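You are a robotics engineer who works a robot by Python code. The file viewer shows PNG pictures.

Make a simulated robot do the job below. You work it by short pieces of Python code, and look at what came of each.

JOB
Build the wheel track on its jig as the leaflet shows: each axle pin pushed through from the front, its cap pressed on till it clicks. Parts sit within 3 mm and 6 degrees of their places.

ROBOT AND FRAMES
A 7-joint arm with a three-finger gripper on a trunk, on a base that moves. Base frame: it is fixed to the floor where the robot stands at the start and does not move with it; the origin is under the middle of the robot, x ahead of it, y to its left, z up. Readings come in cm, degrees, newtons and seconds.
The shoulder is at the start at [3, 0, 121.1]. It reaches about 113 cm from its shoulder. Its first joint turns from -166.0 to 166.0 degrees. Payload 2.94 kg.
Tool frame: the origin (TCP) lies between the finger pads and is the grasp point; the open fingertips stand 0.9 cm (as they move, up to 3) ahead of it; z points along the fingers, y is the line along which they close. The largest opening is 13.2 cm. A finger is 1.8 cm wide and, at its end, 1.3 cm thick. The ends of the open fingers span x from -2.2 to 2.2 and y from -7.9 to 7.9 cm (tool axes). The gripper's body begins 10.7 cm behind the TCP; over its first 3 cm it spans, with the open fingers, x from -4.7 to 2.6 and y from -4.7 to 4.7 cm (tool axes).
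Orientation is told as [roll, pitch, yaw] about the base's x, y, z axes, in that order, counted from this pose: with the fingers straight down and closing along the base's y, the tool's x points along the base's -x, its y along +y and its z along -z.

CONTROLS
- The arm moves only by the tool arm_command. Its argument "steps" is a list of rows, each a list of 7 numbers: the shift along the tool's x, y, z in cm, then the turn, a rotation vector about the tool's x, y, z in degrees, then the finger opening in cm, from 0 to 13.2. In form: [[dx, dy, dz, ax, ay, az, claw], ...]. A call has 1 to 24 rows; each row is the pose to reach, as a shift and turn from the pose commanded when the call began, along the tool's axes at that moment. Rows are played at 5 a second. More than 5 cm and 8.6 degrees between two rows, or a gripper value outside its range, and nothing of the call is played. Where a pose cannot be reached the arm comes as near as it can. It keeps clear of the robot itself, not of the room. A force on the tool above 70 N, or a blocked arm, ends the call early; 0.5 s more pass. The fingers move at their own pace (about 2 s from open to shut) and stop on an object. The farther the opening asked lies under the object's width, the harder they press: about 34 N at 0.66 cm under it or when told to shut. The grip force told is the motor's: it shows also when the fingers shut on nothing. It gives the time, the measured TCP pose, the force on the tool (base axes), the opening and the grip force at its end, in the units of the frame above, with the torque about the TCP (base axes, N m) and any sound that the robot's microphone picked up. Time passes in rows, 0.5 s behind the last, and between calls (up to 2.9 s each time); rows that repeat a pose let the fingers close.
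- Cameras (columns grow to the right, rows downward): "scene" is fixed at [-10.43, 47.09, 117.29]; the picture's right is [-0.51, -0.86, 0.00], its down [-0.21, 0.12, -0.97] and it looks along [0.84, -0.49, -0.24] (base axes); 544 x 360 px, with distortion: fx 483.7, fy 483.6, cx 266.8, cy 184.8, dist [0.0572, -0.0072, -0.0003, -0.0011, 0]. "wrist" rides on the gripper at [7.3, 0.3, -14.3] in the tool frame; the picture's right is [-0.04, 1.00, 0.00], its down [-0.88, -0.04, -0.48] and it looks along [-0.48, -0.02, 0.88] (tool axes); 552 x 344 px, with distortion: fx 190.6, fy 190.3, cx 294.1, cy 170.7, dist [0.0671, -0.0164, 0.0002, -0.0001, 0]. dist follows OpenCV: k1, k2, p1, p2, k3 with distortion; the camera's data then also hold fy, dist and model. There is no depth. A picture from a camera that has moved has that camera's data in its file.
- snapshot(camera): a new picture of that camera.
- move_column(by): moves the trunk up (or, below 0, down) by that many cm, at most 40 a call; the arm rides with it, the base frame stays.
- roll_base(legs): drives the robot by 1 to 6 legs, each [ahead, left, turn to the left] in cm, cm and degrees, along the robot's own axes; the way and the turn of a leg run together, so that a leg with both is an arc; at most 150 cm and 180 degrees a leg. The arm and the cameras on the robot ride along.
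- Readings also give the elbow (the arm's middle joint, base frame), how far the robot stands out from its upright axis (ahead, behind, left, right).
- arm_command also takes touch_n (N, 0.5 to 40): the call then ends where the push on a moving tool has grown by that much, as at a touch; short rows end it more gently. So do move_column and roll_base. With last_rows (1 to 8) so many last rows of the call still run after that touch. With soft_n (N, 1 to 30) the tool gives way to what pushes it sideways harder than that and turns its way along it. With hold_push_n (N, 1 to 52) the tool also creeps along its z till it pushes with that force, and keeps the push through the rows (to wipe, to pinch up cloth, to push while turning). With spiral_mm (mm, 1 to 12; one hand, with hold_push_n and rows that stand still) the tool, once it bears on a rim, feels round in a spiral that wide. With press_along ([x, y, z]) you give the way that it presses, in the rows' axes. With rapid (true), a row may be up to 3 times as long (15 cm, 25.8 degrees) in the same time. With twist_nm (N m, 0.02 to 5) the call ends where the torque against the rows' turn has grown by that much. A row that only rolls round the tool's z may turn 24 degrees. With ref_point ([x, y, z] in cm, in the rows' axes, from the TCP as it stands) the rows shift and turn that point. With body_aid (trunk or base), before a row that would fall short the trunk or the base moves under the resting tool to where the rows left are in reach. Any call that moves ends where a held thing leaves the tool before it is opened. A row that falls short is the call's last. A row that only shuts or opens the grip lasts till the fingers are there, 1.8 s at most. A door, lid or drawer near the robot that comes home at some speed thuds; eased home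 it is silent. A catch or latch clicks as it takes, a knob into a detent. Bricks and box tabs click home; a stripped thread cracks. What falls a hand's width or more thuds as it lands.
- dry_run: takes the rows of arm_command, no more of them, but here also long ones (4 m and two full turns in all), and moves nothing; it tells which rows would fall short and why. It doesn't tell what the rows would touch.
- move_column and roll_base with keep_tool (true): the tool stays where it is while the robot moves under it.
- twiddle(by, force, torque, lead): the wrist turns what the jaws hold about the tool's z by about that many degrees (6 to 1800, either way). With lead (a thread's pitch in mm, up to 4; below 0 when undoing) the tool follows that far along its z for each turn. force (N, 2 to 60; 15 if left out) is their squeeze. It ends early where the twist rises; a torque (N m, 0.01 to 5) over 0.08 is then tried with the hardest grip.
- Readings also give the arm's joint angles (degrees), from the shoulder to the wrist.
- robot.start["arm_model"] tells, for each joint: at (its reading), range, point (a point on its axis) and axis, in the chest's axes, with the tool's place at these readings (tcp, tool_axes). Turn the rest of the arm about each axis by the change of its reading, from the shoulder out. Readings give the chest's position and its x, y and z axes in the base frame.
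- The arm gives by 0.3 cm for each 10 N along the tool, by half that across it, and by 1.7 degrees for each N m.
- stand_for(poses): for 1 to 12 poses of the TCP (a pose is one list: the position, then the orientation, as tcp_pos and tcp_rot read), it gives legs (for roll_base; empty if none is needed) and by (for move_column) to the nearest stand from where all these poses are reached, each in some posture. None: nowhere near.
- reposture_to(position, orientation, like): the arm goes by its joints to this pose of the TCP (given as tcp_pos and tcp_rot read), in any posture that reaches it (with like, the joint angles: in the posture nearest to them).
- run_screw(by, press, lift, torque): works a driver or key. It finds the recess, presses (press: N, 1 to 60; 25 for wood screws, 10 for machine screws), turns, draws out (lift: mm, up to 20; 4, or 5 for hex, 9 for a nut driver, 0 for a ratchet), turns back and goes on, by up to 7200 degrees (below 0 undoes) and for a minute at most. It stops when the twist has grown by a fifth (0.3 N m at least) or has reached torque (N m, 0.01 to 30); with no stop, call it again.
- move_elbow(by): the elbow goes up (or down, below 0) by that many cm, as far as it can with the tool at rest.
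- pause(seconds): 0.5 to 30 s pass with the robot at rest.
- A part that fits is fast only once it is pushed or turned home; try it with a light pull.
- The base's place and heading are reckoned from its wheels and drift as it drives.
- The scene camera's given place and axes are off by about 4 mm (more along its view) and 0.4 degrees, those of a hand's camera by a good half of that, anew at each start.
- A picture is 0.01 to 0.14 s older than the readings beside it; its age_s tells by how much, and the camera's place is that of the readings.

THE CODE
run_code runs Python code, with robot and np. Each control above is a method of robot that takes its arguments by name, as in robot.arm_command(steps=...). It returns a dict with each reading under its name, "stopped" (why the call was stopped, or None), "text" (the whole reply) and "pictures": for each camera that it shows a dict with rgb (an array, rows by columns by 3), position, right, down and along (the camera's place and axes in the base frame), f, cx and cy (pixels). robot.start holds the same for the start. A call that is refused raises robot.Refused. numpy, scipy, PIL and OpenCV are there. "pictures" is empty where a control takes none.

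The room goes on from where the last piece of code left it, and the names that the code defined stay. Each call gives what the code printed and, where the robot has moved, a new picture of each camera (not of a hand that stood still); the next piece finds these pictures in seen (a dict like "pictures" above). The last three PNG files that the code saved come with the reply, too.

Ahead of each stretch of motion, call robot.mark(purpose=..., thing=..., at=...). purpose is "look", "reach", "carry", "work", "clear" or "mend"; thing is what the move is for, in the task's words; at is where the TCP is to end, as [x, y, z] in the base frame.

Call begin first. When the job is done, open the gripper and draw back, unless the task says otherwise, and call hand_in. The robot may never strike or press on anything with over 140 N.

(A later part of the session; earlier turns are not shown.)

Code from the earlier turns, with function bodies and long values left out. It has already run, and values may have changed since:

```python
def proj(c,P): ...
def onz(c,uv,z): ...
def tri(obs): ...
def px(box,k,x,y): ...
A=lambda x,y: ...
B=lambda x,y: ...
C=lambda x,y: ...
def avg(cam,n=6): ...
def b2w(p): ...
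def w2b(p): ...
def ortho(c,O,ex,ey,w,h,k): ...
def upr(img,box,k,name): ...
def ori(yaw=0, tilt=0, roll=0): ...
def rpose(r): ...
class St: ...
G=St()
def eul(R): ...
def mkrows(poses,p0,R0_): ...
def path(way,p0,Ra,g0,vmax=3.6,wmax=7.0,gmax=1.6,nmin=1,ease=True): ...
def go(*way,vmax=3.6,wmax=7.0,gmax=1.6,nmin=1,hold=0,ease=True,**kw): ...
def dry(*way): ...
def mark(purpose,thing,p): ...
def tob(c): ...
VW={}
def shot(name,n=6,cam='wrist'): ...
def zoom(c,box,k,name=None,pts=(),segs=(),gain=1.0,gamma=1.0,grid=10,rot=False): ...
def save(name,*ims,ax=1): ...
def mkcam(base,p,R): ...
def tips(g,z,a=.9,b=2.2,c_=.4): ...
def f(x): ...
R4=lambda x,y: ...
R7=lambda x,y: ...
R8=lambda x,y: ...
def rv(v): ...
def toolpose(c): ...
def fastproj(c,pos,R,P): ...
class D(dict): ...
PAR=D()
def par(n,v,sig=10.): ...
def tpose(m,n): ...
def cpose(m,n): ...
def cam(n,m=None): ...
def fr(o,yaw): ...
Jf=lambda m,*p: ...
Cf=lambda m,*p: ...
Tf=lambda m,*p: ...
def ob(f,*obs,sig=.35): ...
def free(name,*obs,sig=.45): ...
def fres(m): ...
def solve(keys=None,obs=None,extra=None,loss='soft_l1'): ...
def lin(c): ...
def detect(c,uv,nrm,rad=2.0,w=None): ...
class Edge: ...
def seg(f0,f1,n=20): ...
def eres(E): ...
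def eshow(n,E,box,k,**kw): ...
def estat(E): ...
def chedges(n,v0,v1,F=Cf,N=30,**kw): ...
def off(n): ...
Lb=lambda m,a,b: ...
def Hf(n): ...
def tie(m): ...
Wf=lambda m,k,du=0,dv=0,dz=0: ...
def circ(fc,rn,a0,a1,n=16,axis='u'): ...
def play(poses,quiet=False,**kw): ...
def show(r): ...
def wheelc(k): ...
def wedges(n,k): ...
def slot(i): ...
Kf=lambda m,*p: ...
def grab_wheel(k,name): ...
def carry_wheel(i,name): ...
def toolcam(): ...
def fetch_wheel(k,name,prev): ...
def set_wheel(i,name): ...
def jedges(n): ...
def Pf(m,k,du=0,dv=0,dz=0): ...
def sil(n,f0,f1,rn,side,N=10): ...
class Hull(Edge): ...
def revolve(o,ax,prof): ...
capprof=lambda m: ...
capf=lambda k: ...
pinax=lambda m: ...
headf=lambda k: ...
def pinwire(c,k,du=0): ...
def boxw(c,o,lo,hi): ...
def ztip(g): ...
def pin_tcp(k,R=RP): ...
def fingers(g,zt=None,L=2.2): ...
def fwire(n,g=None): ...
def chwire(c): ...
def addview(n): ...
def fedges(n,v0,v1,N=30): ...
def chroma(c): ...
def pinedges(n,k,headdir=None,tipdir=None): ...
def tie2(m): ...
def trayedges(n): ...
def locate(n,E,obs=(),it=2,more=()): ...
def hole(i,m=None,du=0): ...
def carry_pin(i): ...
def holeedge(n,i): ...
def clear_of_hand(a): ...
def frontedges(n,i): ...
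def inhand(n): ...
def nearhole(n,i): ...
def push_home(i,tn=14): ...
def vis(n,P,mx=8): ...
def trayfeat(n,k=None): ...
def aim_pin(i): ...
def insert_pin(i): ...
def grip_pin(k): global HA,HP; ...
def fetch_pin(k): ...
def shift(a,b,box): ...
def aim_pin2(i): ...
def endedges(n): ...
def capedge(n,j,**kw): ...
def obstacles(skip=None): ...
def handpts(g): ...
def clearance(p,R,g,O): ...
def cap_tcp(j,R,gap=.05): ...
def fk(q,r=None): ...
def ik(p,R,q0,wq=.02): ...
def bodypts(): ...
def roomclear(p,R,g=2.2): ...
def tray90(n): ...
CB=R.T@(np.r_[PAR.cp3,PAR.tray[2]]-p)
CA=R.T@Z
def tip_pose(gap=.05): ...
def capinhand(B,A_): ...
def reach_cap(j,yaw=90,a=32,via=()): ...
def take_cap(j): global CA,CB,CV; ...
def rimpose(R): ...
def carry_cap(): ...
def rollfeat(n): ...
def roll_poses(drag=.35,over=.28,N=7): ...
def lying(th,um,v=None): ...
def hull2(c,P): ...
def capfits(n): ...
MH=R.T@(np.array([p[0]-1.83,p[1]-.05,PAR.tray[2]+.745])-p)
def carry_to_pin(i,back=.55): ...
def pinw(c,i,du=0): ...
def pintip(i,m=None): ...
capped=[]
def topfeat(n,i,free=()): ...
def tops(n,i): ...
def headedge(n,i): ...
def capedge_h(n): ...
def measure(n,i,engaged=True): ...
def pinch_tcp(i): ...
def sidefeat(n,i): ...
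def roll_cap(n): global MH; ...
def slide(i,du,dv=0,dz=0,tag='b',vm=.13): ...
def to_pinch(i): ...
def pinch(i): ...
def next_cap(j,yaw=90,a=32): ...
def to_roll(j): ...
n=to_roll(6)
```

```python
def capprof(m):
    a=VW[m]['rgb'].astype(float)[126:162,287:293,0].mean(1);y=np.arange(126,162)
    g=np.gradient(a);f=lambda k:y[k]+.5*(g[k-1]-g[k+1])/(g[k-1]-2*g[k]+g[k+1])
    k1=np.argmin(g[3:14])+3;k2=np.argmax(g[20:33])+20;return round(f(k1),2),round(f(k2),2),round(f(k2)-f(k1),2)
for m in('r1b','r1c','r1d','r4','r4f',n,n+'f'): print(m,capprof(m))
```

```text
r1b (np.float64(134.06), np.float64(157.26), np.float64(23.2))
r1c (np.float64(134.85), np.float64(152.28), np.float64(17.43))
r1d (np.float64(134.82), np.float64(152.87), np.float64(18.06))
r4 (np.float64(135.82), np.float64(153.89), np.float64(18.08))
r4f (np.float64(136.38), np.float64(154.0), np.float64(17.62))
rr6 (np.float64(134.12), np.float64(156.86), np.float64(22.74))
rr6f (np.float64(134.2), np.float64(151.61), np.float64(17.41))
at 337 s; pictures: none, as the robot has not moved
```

```python
def lateral(n):
    # pin centre against the cap's centre, in pixels, on the pin's line
    a=VW[n]['rgb'].astype(float);x=np.arange(280,299)
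    pr=(a[126:131,280:299,0]).mean(0);b=np.interp(x,[280,298],[pr[:2].mean(),pr[-2:].mean()]);w=np.clip(pr-b,0,None);w=np.minimum(w,.6*w.max());return (x*w).sum()/w.sum()
def to_pin(i):
    G.off=np.array([.0,0,0])
    r=carry_to_pin(i);assert 'out of reach' not in r['text'] and not r['stopped']
    n='m%da'%i;shot(n,6);addview(n);d,E=measure(n,i,engaged=False);print('pin px',round(lateral(n),2),r['joint angles'])
    save('a.png',eshow(n,E,(0,40,552,220),3))
    save('b.png',zoom(VW[n],(270,115,310,160),14,gamma=.6),zoom(VW['m2a'],(270,115,310,160),14,gamma=.6))
    return d
print(lateral('t1'),lateral('m2a'))
MH[0]=1.85
d=to_pin(3)
```

```text
288.6152262007573 289.015593604773
t 340.1 p [ 80.12 -47.32  86.42] cmd [ 80.23 -47.49  86.52] e [0.  0.1 0.2] F [0.  0.7 0.7] T [-0.03  0.01  0.01] open 1.49 gf 19.2 stop 
Traceback (most recent call last):
  File "code26", line 7, in sup
    uv=fastproj(VW[s.v],*(cp or cpose(m,s.v)),s.fn(m));return uv[np.argmax(uv@s.n.T,0)]
                                              ~~~~^^^
  File "code70", line 9, in <lambda>
    return Hull(n,lambda m:(lambda p,R:p+revolve(MH+np.r_[m[n+'_c'],0],MA,capprof(m))@R.T)(*tpose(m,n)),np.r_[50:131:10,160:186:5],w=[.6,.5,.4],rad=2.,neff=5,sig=.25)
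                           ~~~~~~~~~~~~~~~~~~~~~~~~~~~~~~~~~~~~~~~~~~~~~~~~~~~~~~~~~~~~~~~^^^^^^^^^^^^^
  File "code70", line 9, in <lambda>
    return Hull(n,lambda m:(lambda p,R:p+revolve(MH+np.r_[m[n+'_c'],0],MA,capprof(m))@R.T)(*tpose(m,n)),np.r_[50:131:10,160:186:5],w=[.6,.5,.4],rad=2.,neff=5,sig=.25)
                                                                          ~~~~~~~^^^
  File "code97", line 3, in capprof
    a=VW[m]['rgb'].astype(float)[126:162,287:293,0].mean(1);y=np.arange(126,162)
      ~~^^^
TypeError: unhashable type: 'D'
at 340 s; pictures: scene, wrist
```

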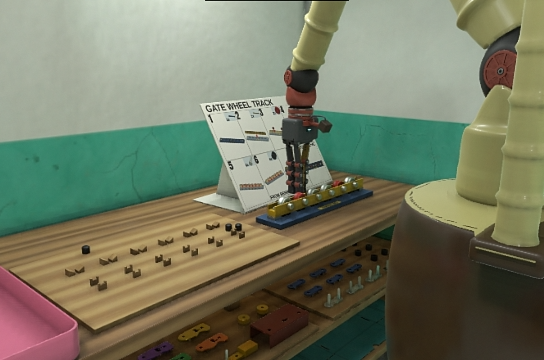

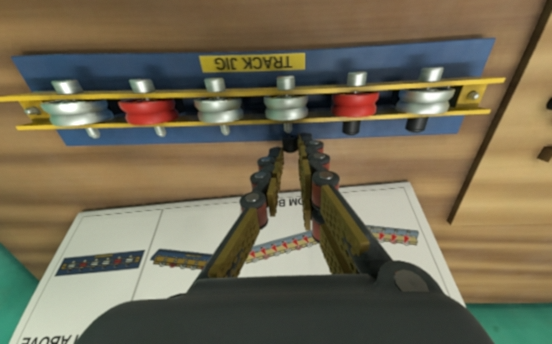

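```python
caplen=capprof
capprof=lambda m:[(m.cr,0),(m.cr,m.ch-m.cc),(m.cr-m.cc,m.ch)]
n='m3a';d,E=measure(n,3,engaged=False);print('pin px',round(lateral(n),2),G.r['joint angles'],capped)
save('a.png',eshow(n,E,(0,40,552,220),3))
save('b.png',zoom(VW[n],(270,115,310,160),14,gamma=.6),zoom(VW['m2a'],(270,115,310,160),14,gamma=.6))
```

```text
m3a off [[-0.04, 0.08, -0.01], [-0.15, 0.05, 0.07]] pin shift [-0.042 -0.007] cap shift [0.009 0.019] mouth-tip [ 0.542  0.094 -0.013]
pin px 287.46 [18.3, 37.1, 10.4, 99.4, 0.1, 32.8, -18.7] [1, 2]
at 340 s; pictures: a.png, b.png
```

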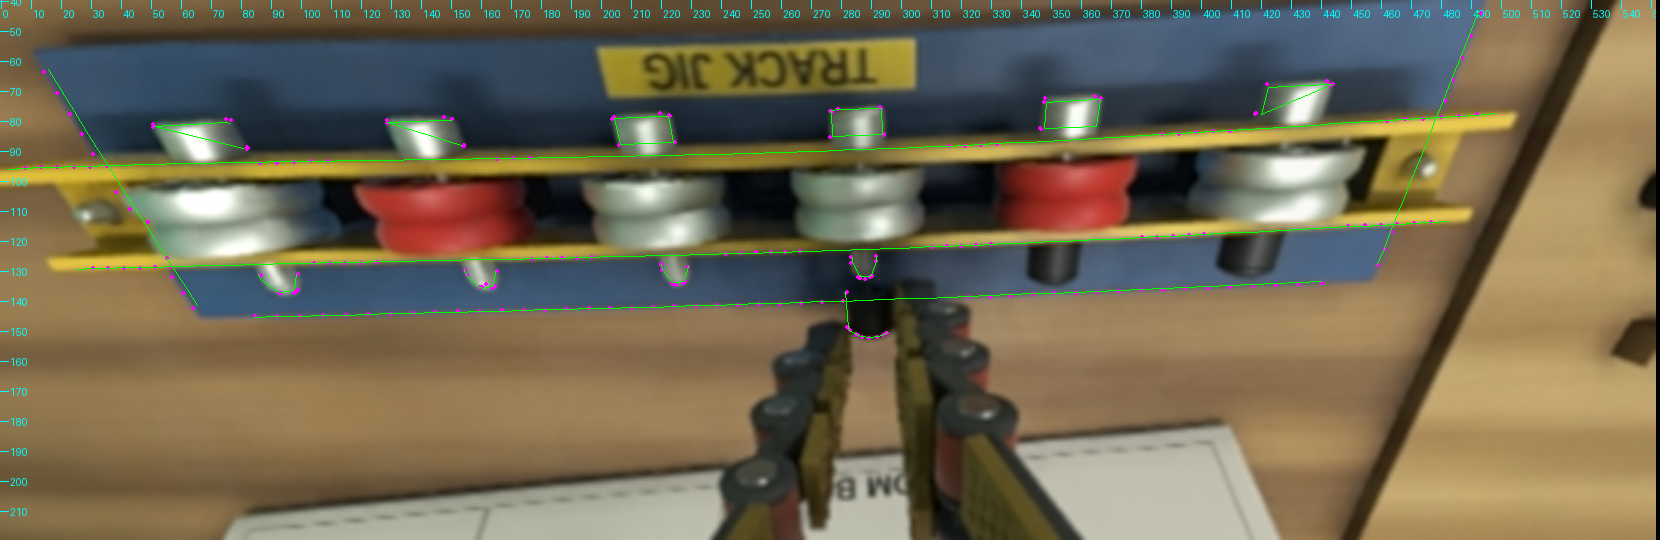

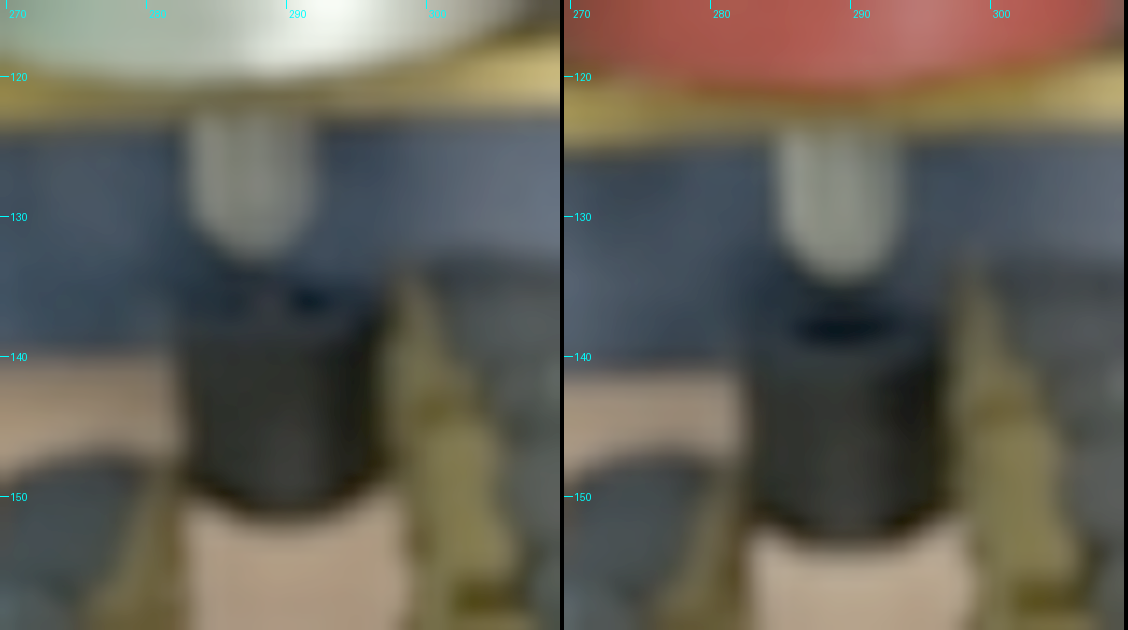

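```python
d=slide(3,-.8,-.16,.02)
```

```text
t 341.9 p [ 79.45 -47.58  86.39] cmd [ 79.43 -47.65  86.54] e [0.  0.1 0.2] F [-0.5  0.7  0.4] T [ 0.   -0.02 -0.01] open 1.49 gf 19.7 stop 
m3b off [[-0.03, 0.04, -0.07], [-0.1, 0.06, 0.08]] pin shift [-0.18  -0.032] cap shift [0.009 0.031] mouth-tip [-0.115 -0.068 -0.051]
at 342 s; pictures: scene, wrist, b.png
```

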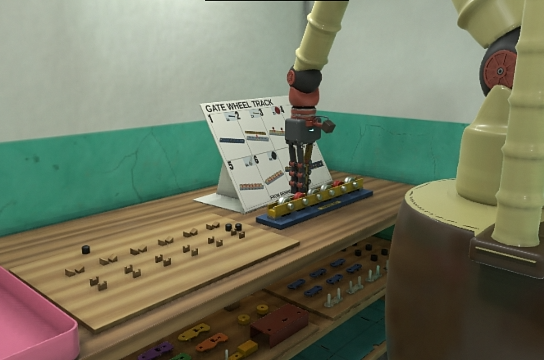

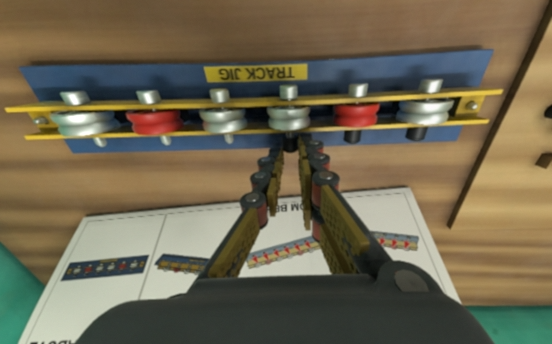

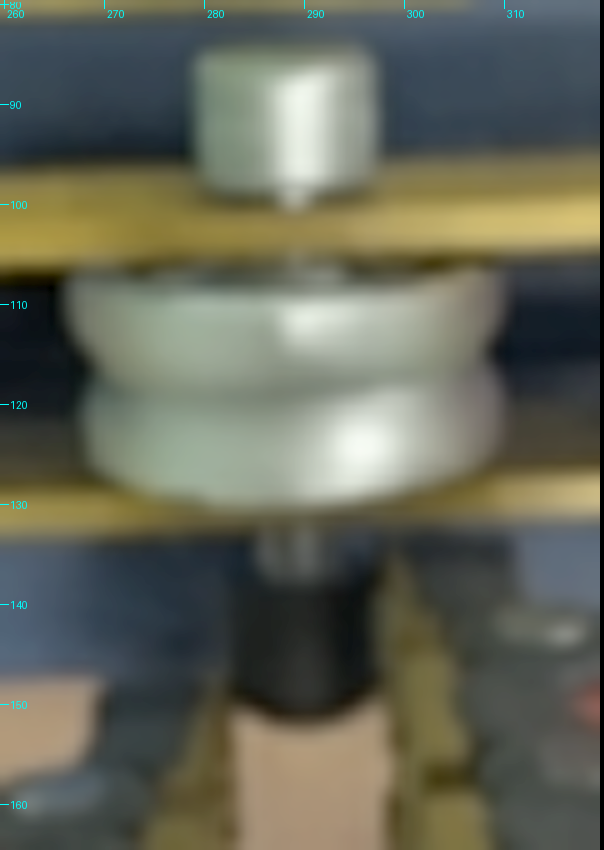

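```python
save('b.png',*[zoom(VW[m],(274,125,306,158),18,gamma=.55) for m in('m3b','m2b','t1b')])
for m in('m3b','m2b','t1b','m2c'):
    print(m,VW[m]['cmd'][0].round(2),tpose(PAR,m)[0].round(2))
```

```text
m3b [ 79.43 -47.65  86.54] [ 79.39 -47.61  86.47]
m2b [ 79.25 -41.89  86.36] [ 79.3  -41.88  86.35]
t1b [ 79.23 -36.3   86.44] [ 79.19 -36.4   86.46]
m2c [ 78.99 -41.95  86.36] [ 78.94 -41.94  86.44]
at 342 s; pictures: b.png
```

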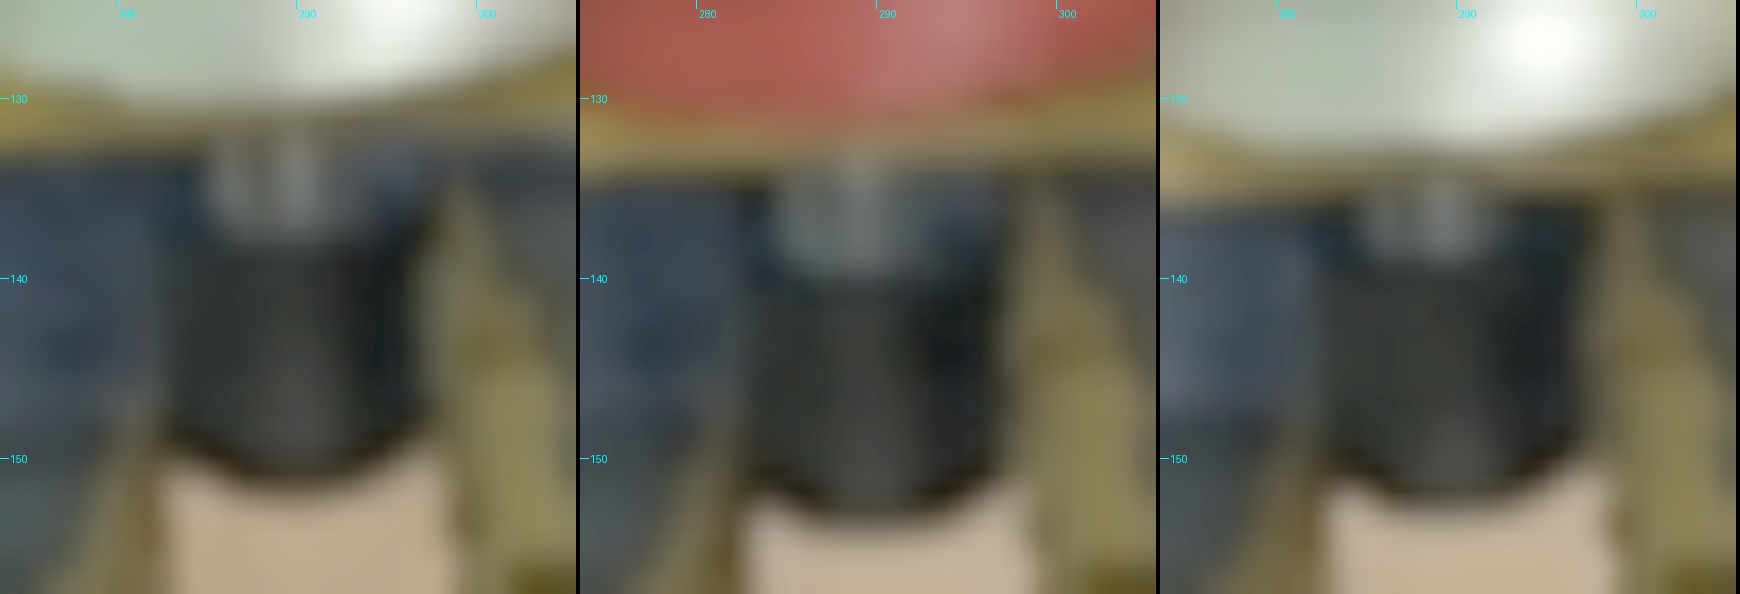

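```python
p=G.p.copy();mark('work','cap',p+[-.2,-.02,.1])
r=go((p+[0,-.02,.11],None,None),(p+[-.17,-.02,.11],None,None),vmax=.08,touch_n=3,ease=False)
n='m3c';shot(n,6);addview(n);d,E=measure(n,3)
save('b.png',zoom(VW[n],(260,80,320,165),10,gamma=.7))
```

```text
t 342.9 p [ 79.29 -47.62  86.59] cmd [ 79.26 -47.67  86.65] e [0.  0.  0.2] F [0.1 0.5 0.4] T [-0.02  0.02  0.03] open 1.49 gf 18.7 stop 
m3c off [[-0.02, 0.03, -0.03], [-0.1, 0.04, 0.09]] pin shift [-0.266  0.015] cap shift [0.007 0.025] mouth-tip [-0.183 -0.149  0.102]
at 343 s; pictures: scene, wrist, b.png
```

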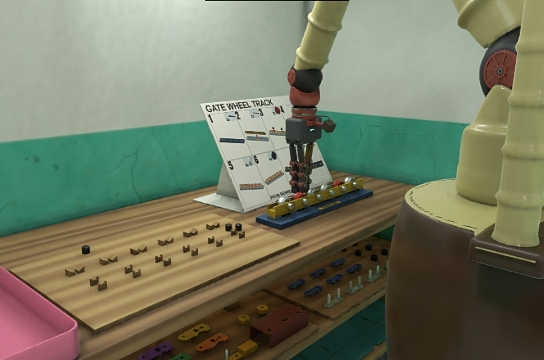

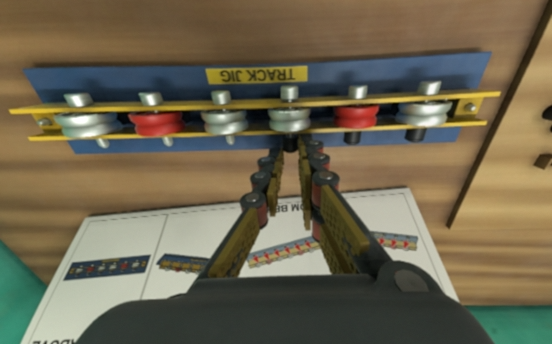

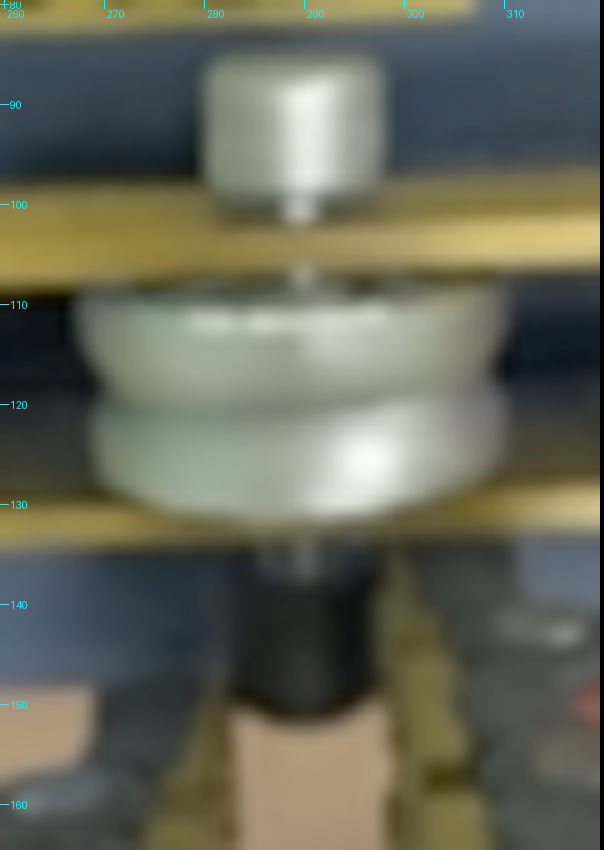

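```python
for k in range(3): pass
c=shot('m3c2',24)
save('b.png',*[zoom(VW[m],(264,78,314,158),9,gamma=.55) for m in('m3a','m3b','m3c2','m2c')])
save('a.png',*[zoom(VW[m],(274,125,306,158),14,gamma=.55) for m in('m3b','m3c2','t1c','m2c')])
```

```text
at 343 s; pictures: b.png, a.png
```

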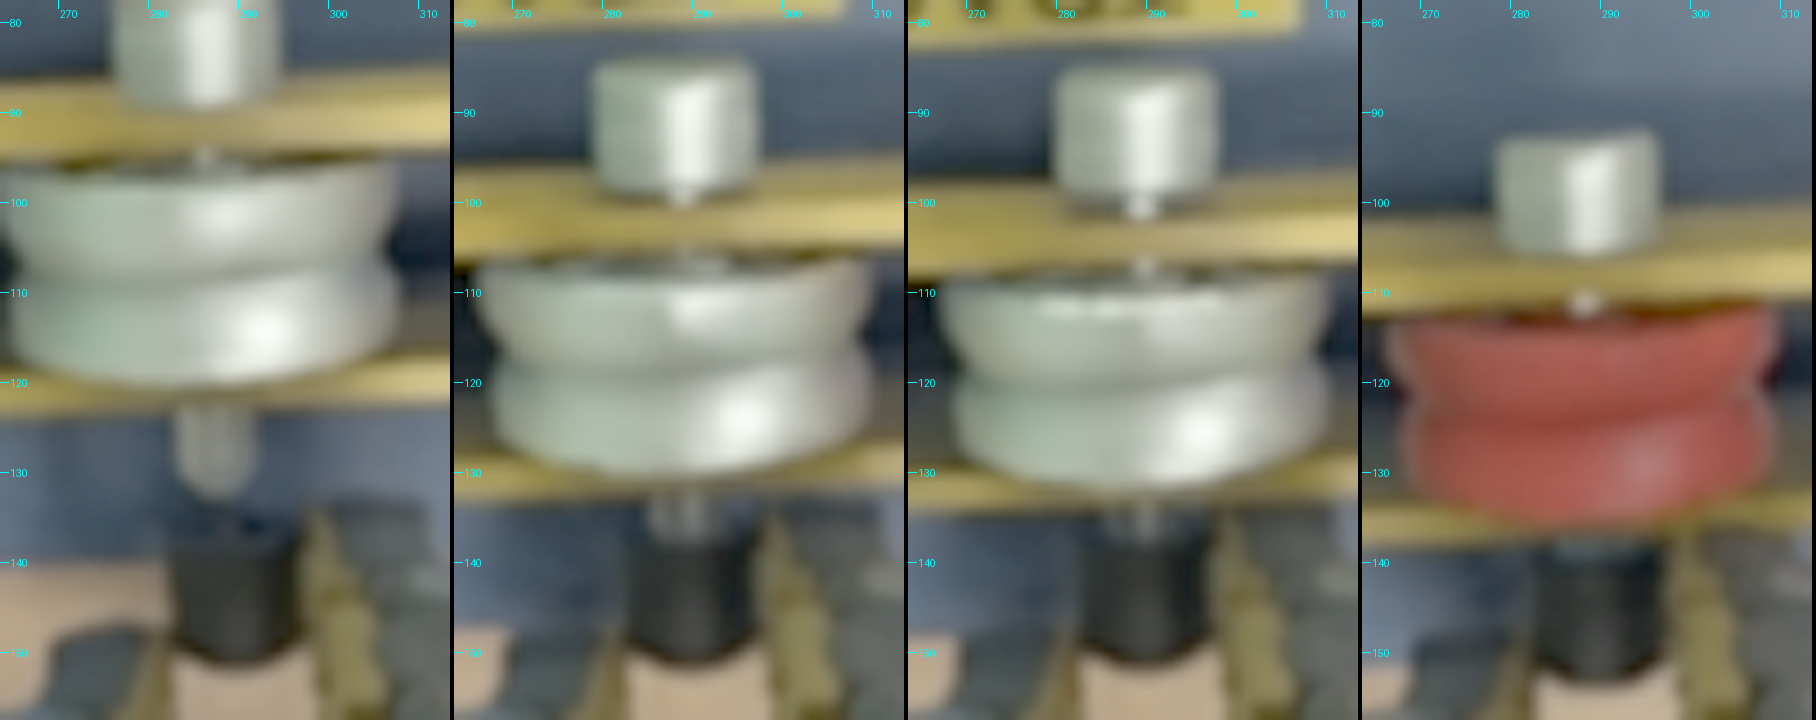

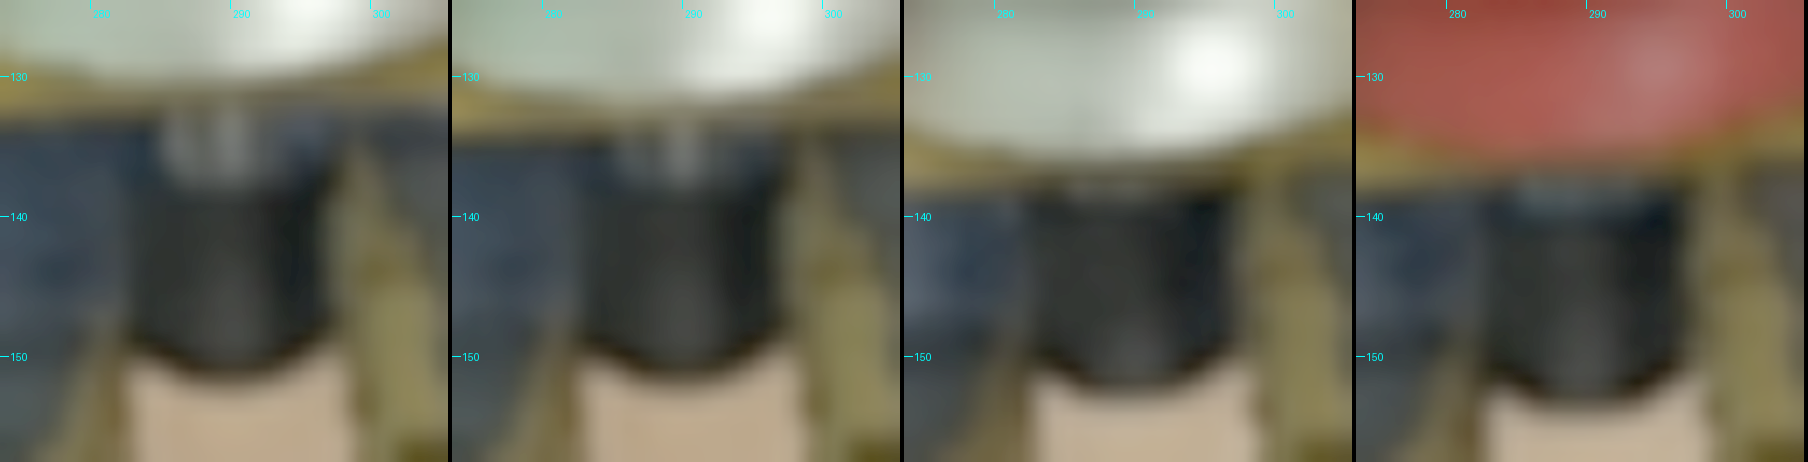

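```python
p=G.p.copy();mark('work','cap',p+[-.13,0,0])
r=go((p+[-.13,0,0],None,None),vmax=.07,touch_n=3,ease=False)
n='m3d';shot(n,10);addview(n);d,E=measure(n,3)
save('b.png',*[zoom(VW[m],(264,78,314,158),9,gamma=.55) for m in('m3c2',n)])
```

```text
t 343.7 p [ 79.05 -47.62  86.61] cmd [ 79.13 -47.67  86.65] e [0.  0.  0.2] F [-0.2  0.2 -0.3] T [ 0.    0.01 -0.02] open 1.49 gf 19.8 stop 
m3d off [[-0.08, 0.05, 0.03], [-0.12, -0.0, 0.07]] pin shift [-0.298  0.015] cap shift [0.007 0.04 ] mouth-tip [-0.338 -0.117  0.16 ]
at 344 s; pictures: scene, wrist, b.png
```

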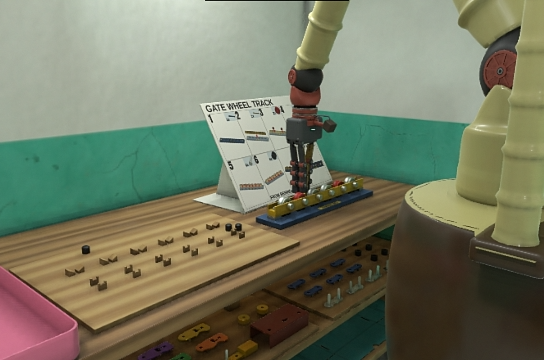

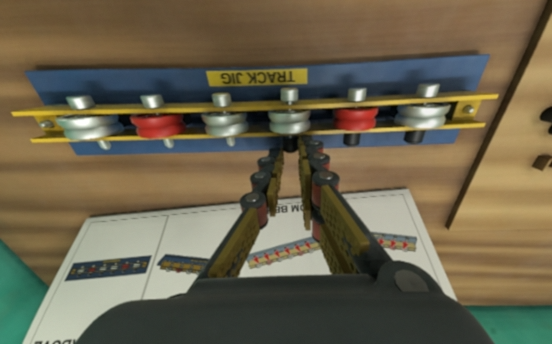

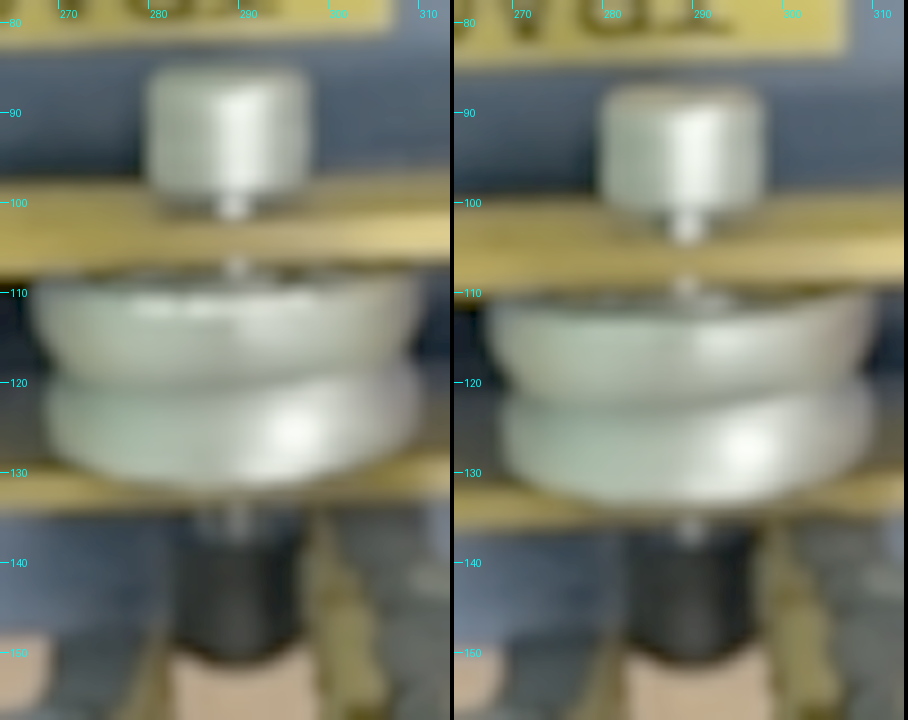

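```python
p=G.p.copy();mark('work','cap',p+[-.16,0,0])
r=go((p+[-.35,0,0],None,None),vmax=.07,touch_n=3.5,ease=False)
n='m3e';shot(n,10);addview(n);d,E=measure(n,3)
save('b.png',*[zoom(VW[m],(264,78,314,158),9,gamma=.55) for m in('m3d',n,'m1z','m2c')])
```

```text
t 345.4 p [ 79.03 -47.63  86.72] cmd [ 79.03 -47.67  86.65] e [0.  0.1 0.2] F [0.2 0.2 0.1] T [-0.02  0.01  0.01] open 1.49 gf 19.6 stop stopped in row 5: the force on the tool changed by as much a
m3e off [[-0.06, 0.02, -0.03], [-0.07, 0.15, 0.14]] pin shift [-0.339  0.008] cap shift [0.006 0.028] mouth-tip [-0.381 -0.146  0.101]
at 345 s; pictures: scene, wrist, b.png
```

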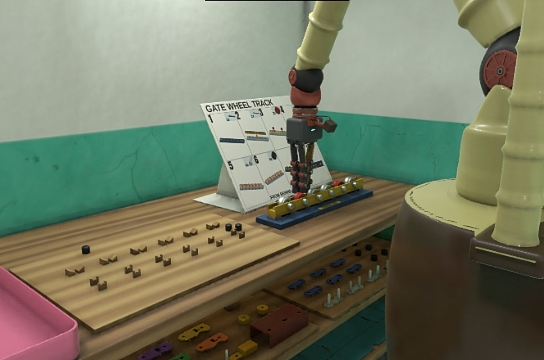

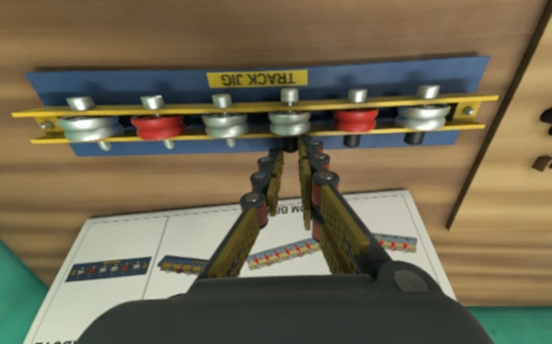

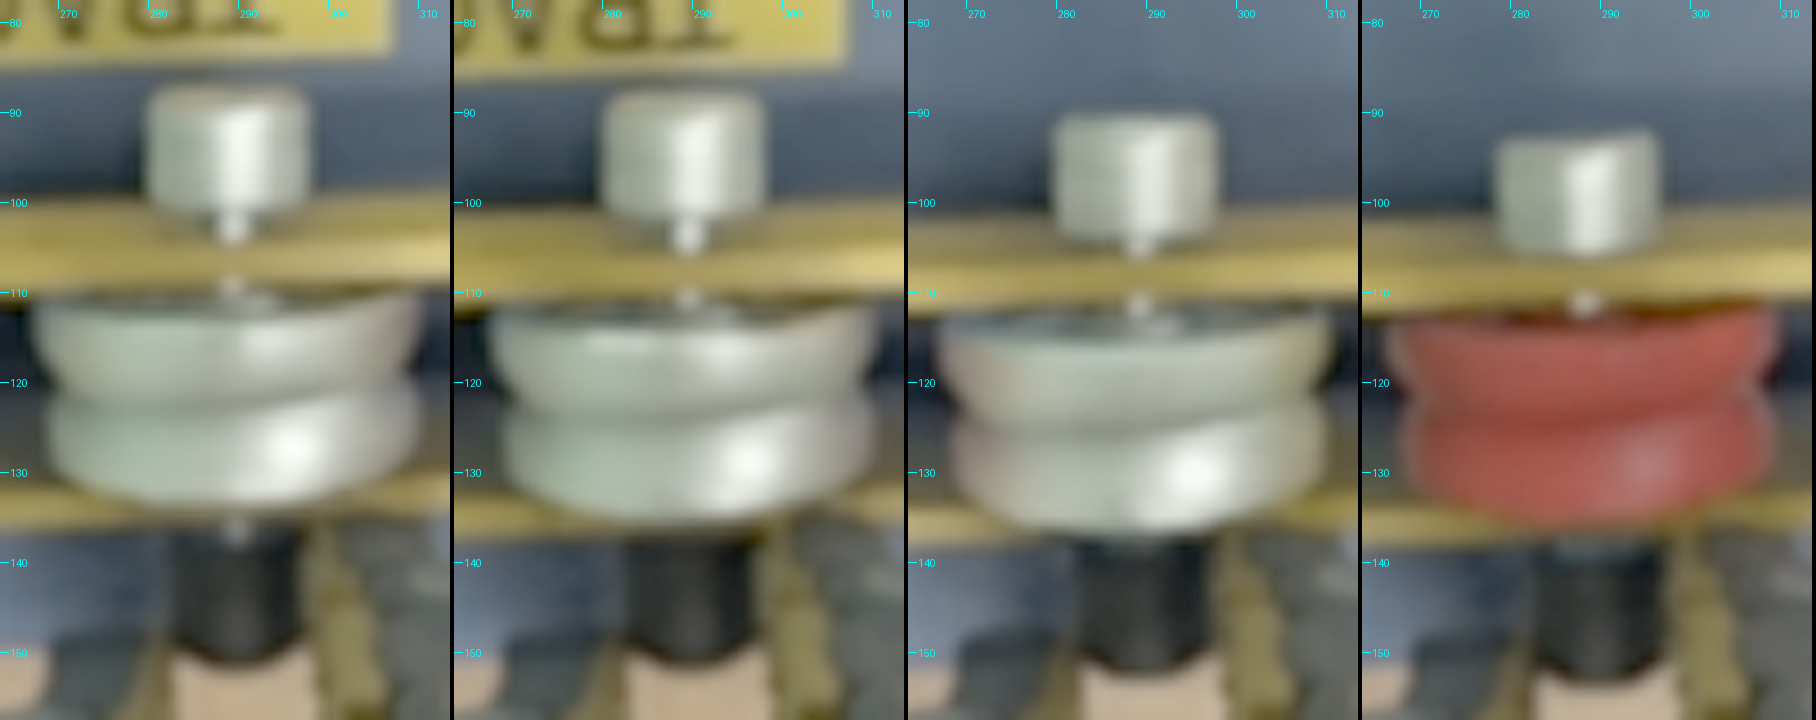

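```python
p=G.p.copy();vv=hole(3)[1]-1.45
way=[(p+[.9,0,0],None,None),(p+[.7,-.2,2.9],None,None),([75.5,p[1]-.7,p[2]+3.7],None,None),([70.5,vv,p[2]+3.0],None,None),([70.3,vv,86.3],None,None)]
dry(*way)
ps=path(way,G.p,G.R,G.g,2.6,7,1.6,1,True)
for q in ps: print(q[0].round(2))
```

```text
every row is in reach
[ 79.76 -47.67  86.65]
[ 79.86 -47.75  88.24]
[ 79.24 -47.97  89.86]
[ 76.63 -48.25  90.3 ]
[ 74.   -48.55  90.3 ]
[ 71.3  -48.88  89.99]
[ 70.42 -48.97  89.23]
[ 70.31 -48.97  87.37]
[ 70.3  -48.97  86.3 ]
at 345 s; pictures: scene, wrist
```

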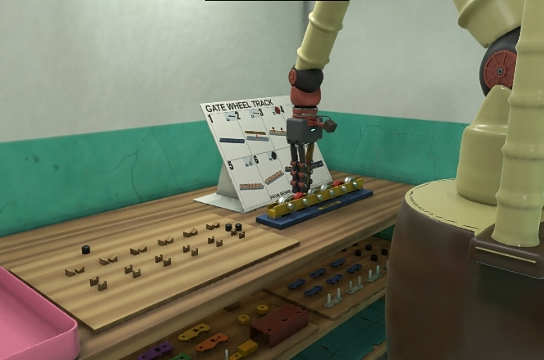

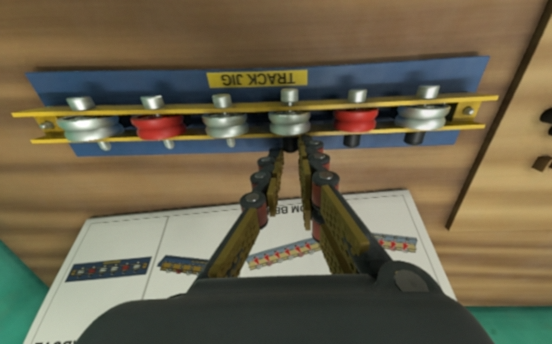

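```python
p=G.p.copy();vv=hole(3)[1]-1.45;mark('mend','axle pin',[71.25,vv,86.3]);PBACK=p.copy()
ps=[(p+[.35,0,0],G.R,G.g),(p+[.8,0,0],G.R,G.g),(p+[1.0,0,.05],G.R,G.g)]
ps+=path([(p+[.8,-.2,2.9],None,None),([75.5,p[1]-.7,p[2]+3.7],None,None),([70.5,vv,p[2]+3.0],None,None),([70.3,vv,86.3],None,None)],*ps[-1],2.6,7,1.6,1,True)
r=play(ps);assert 'out of reach' not in r['text'] and not r['stopped'];print(r['joint angles'])
n='f3a';shot(n,4)
save('b.png',zoom(VW[n],(220,110,380,240),8,gamma=.7))
```

```text
t 347.9 p [ 70.16 -48.91  86.38] cmd [ 70.3  -48.97  86.3 ] e [0.1 0.1 0.2] F [ 0.4 -0.2 -0.5] T [0.02 0.01 0.  ] open 1.49 gf 19.9 stop 
[23.7, 28.1, 15.9, 111.4, 0.3, 24.4, -24.2]
at 348 s; pictures: scene, wrist, b.png
```

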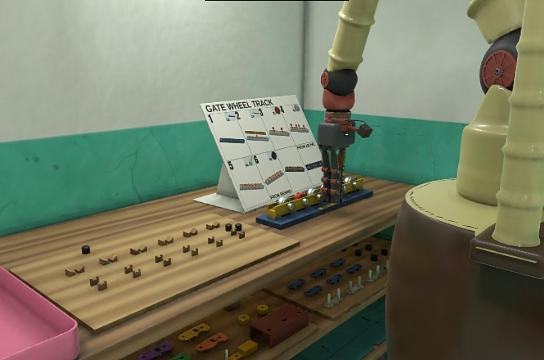

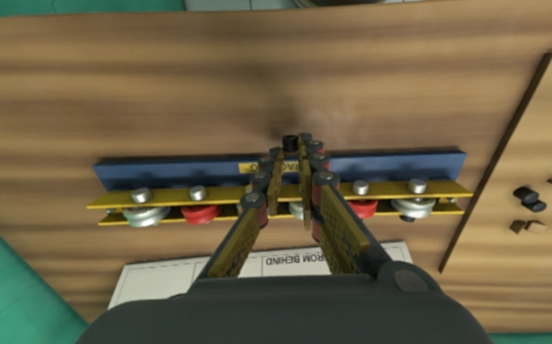

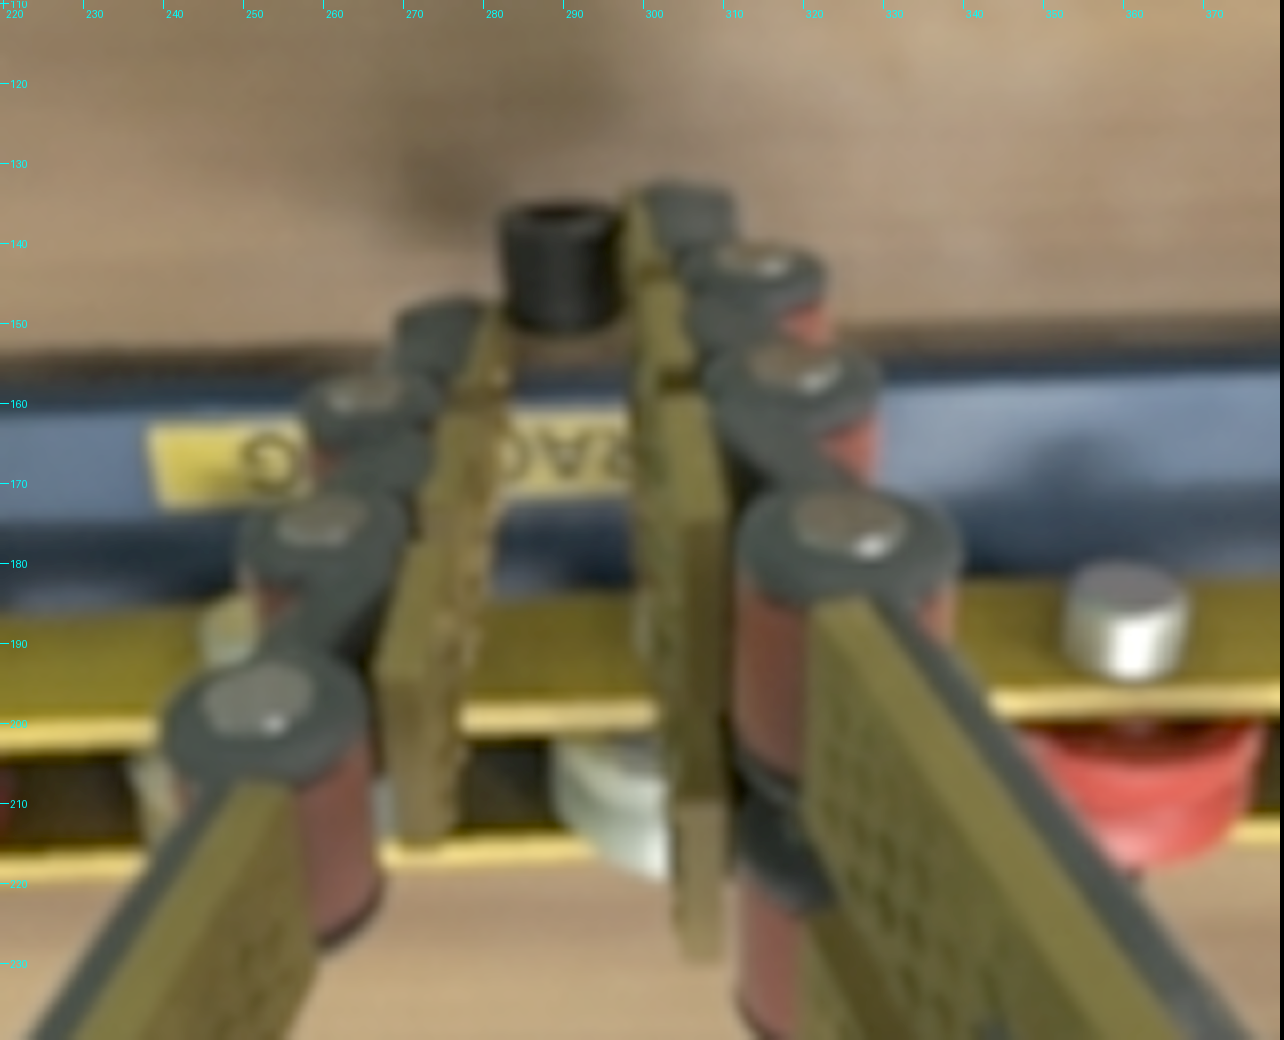

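```python
p=G.p.copy()
r=go((p+[1.35,0,0],None,None),vmax=.18,touch_n=4,ease=False)
assert r['stopped'] and G.p[0]>70.95
p=G.p.copy();t=np.array([80.2,PBACK[1],PBACK[2]+.02]);mark('mend','cap',t)
r=go((p+[-.5,0,.3],None,None),(p+[-.4,.2,3.3],None,None),([75.5,p[1]+.7,90.3],None,None),([80.2,t[1],89.5],None,None),(t,None,None),vmax=2.6)
assert 'out of reach' not in r['text']
n='m3f';shot(n,10);addview(n);d,E=measure(n,3,engaged=False);print('pin px',round(lateral(n),2))
save('b.png',*[zoom(VW[m],(264,70,314,158),9,gamma=.55) for m in('m3a',n,'m2a')])
```

```text
t 350.2 p [ 71.28 -48.97  86.08] cmd [ 71.28 -48.97  86.3 ] e [0.1 0.1 0.2] F [-1.5  0.   0.4] T [ 0.03 -0.02  0.  ] open 1.49 gf 19.5 stop stopped in row 8: the force on the tool changed by as much a
t 352.5 p [ 79.98 -47.71  86.5 ] cmd [ 80.2  -47.67  86.67] e [0.1 0.1 0.2] F [-0.5 -0.2  1. ] T [-0.02 -0.02  0.02] open 1.49 gf 19.7 stop 
m3f off [[-0.21, -0.02, -0.06], [-0.03, 0.04, 0.22]] pin shift [-0.028 -0.006] cap shift [0.007 0.012] mouth-tip [ 0.332 -0.19   0.092]
pin px 290.71
at 352 s; pictures: scene, wrist, b.png
```

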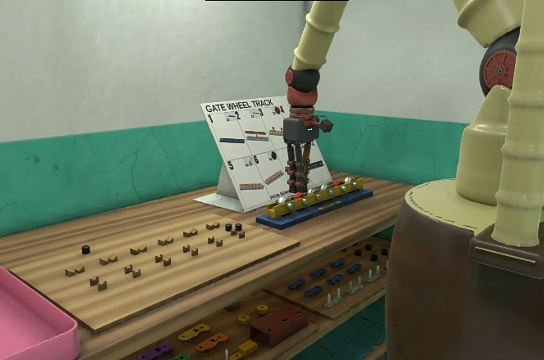

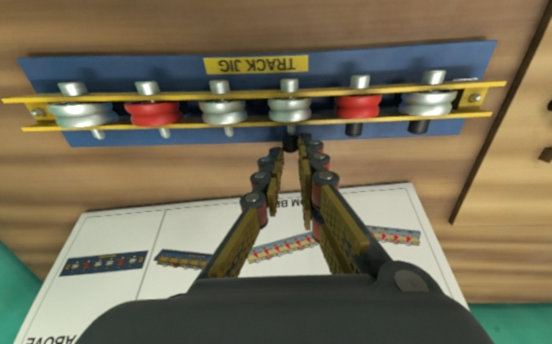

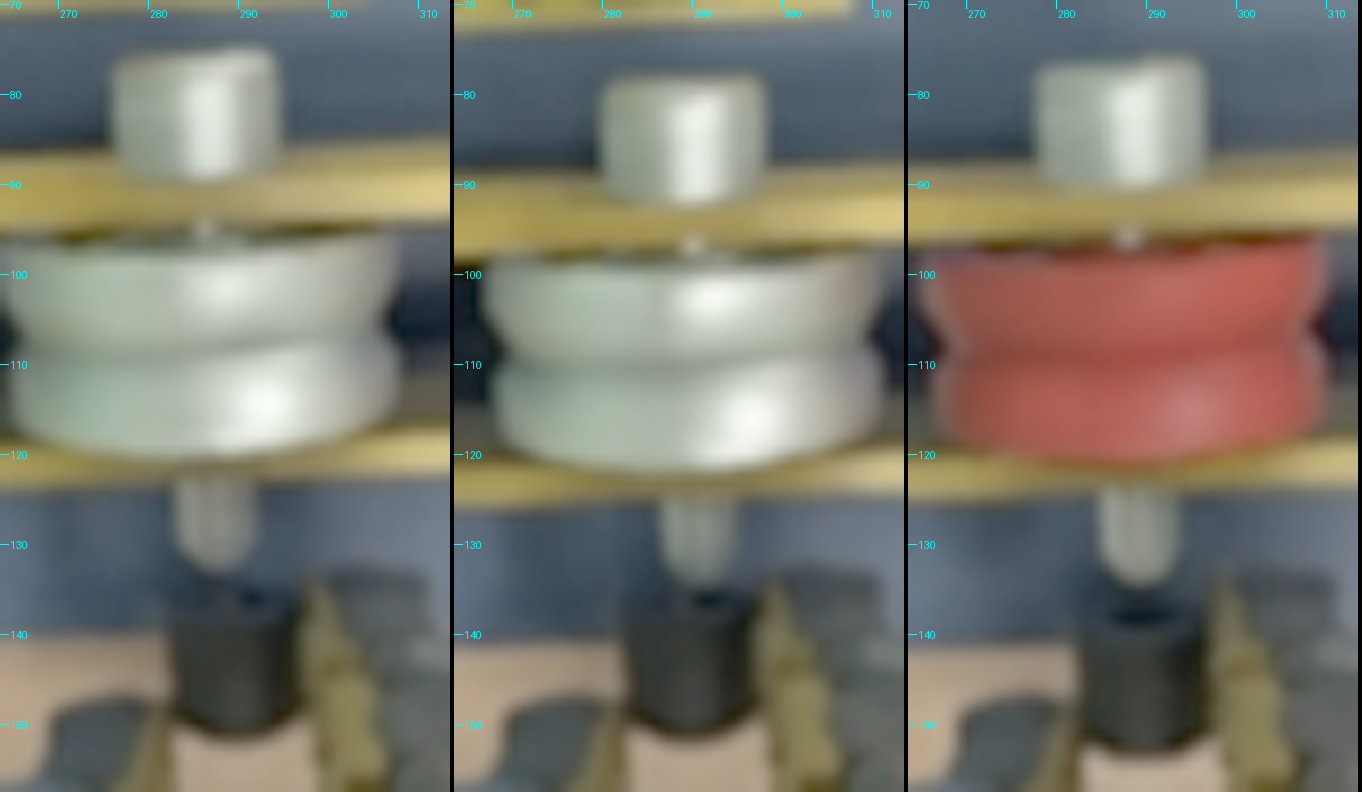

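```python
def lateral2(n,r0=128):
    a=VW[n]['rgb'].astype(float);x=np.arange(280,299)
    pr=(a[r0:r0+4,280:299,0]).mean(0);b=np.interp(x,[280,298],[pr[:2].mean(),pr[-3:-1].mean()]);w=np.clip(pr-b,0,None);w[-3:]=0;w=np.minimum(w,.6*w.max());return (x*w).sum()/w.sum()
p=G.p.copy()
r=go((p+[-.38,.1,0],None,None),vmax=.15,ease=False)
n='m3g';shot(n,10);addview(n);d,E=measure(n,3,engaged=True);print('pin px',round(lateral2(n),2))
save('b.png',*[zoom(VW[m],(274,120,306,158),16,gamma=.55) for m in('m3f',n,'m2a')])
```

```text
t 353.6 p [ 79.83 -47.51  86.48] cmd [ 79.82 -47.57  86.67] e [0.  0.  0.2] F [-0.4  0.2  0.3] T [0.02 0.03 0.  ] open 1.49 gf 18.9 stop 
m3g off [[-0.14, -0.02, -0.06], [-0.09, -0.03, 0.21]] pin shift [-0.028 -0.012] cap shift [0.007 0.018] mouth-tip [ 0.021 -0.086  0.087]
pin px 289.56
at 354 s; pictures: scene, wrist, b.png
```

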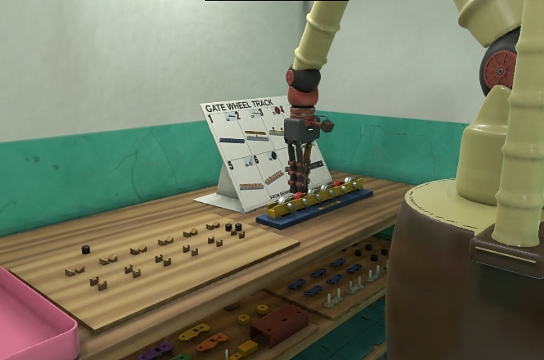

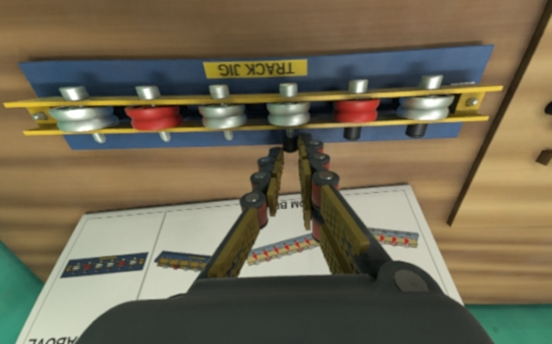

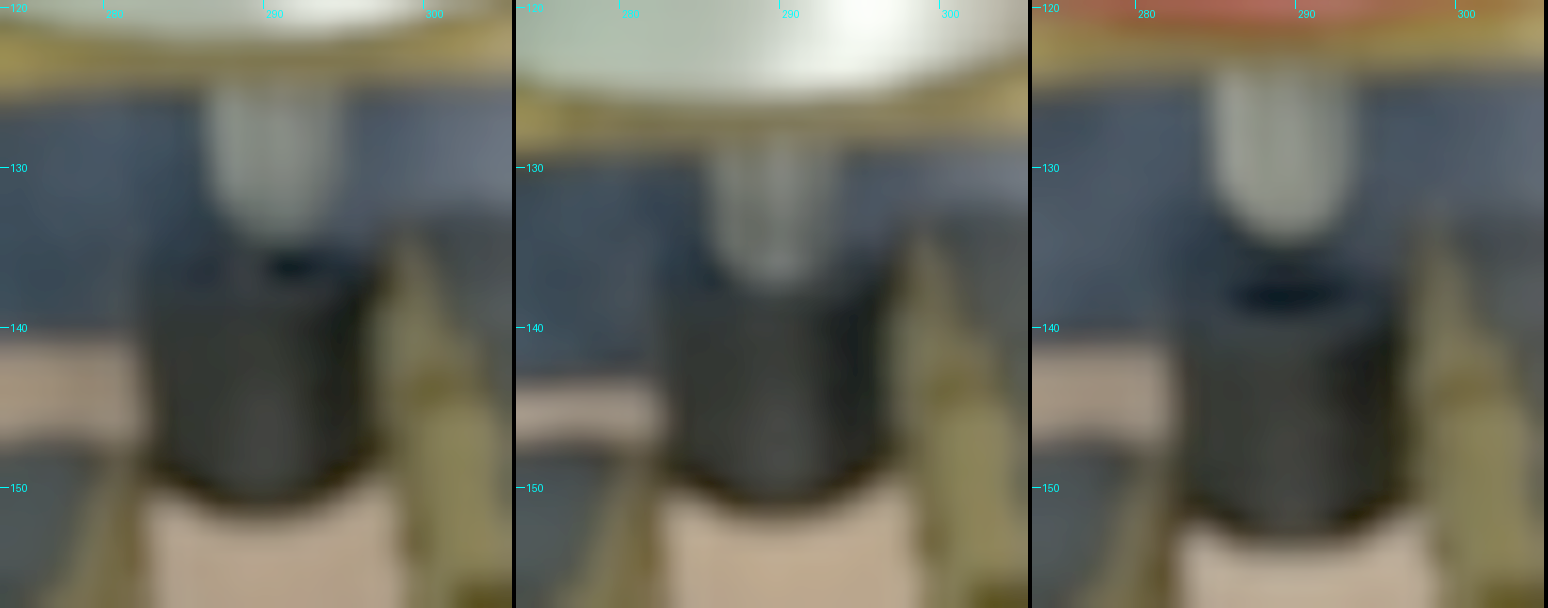

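```python
d=slide(3,-.36,.015,.02,tag='h',vm=.09)
```

```text
t 354.9 p [ 79.48 -47.39  86.62] cmd [ 79.46 -47.55  86.69] e [0.  0.  0.2] F [0.6 1.  0.2] T [-0.01 -0.05  0.01] open 1.49 gf 19.8 stop 
m3h off [[-0.09, 0.03, -0.04], [-0.06, -0.02, 0.23]] pin shift [-0.243 -0.014] cap shift [0.009 0.03 ] mouth-tip [-0.071  0.003  0.131]
at 355 s; pictures: scene, wrist, b.png
```

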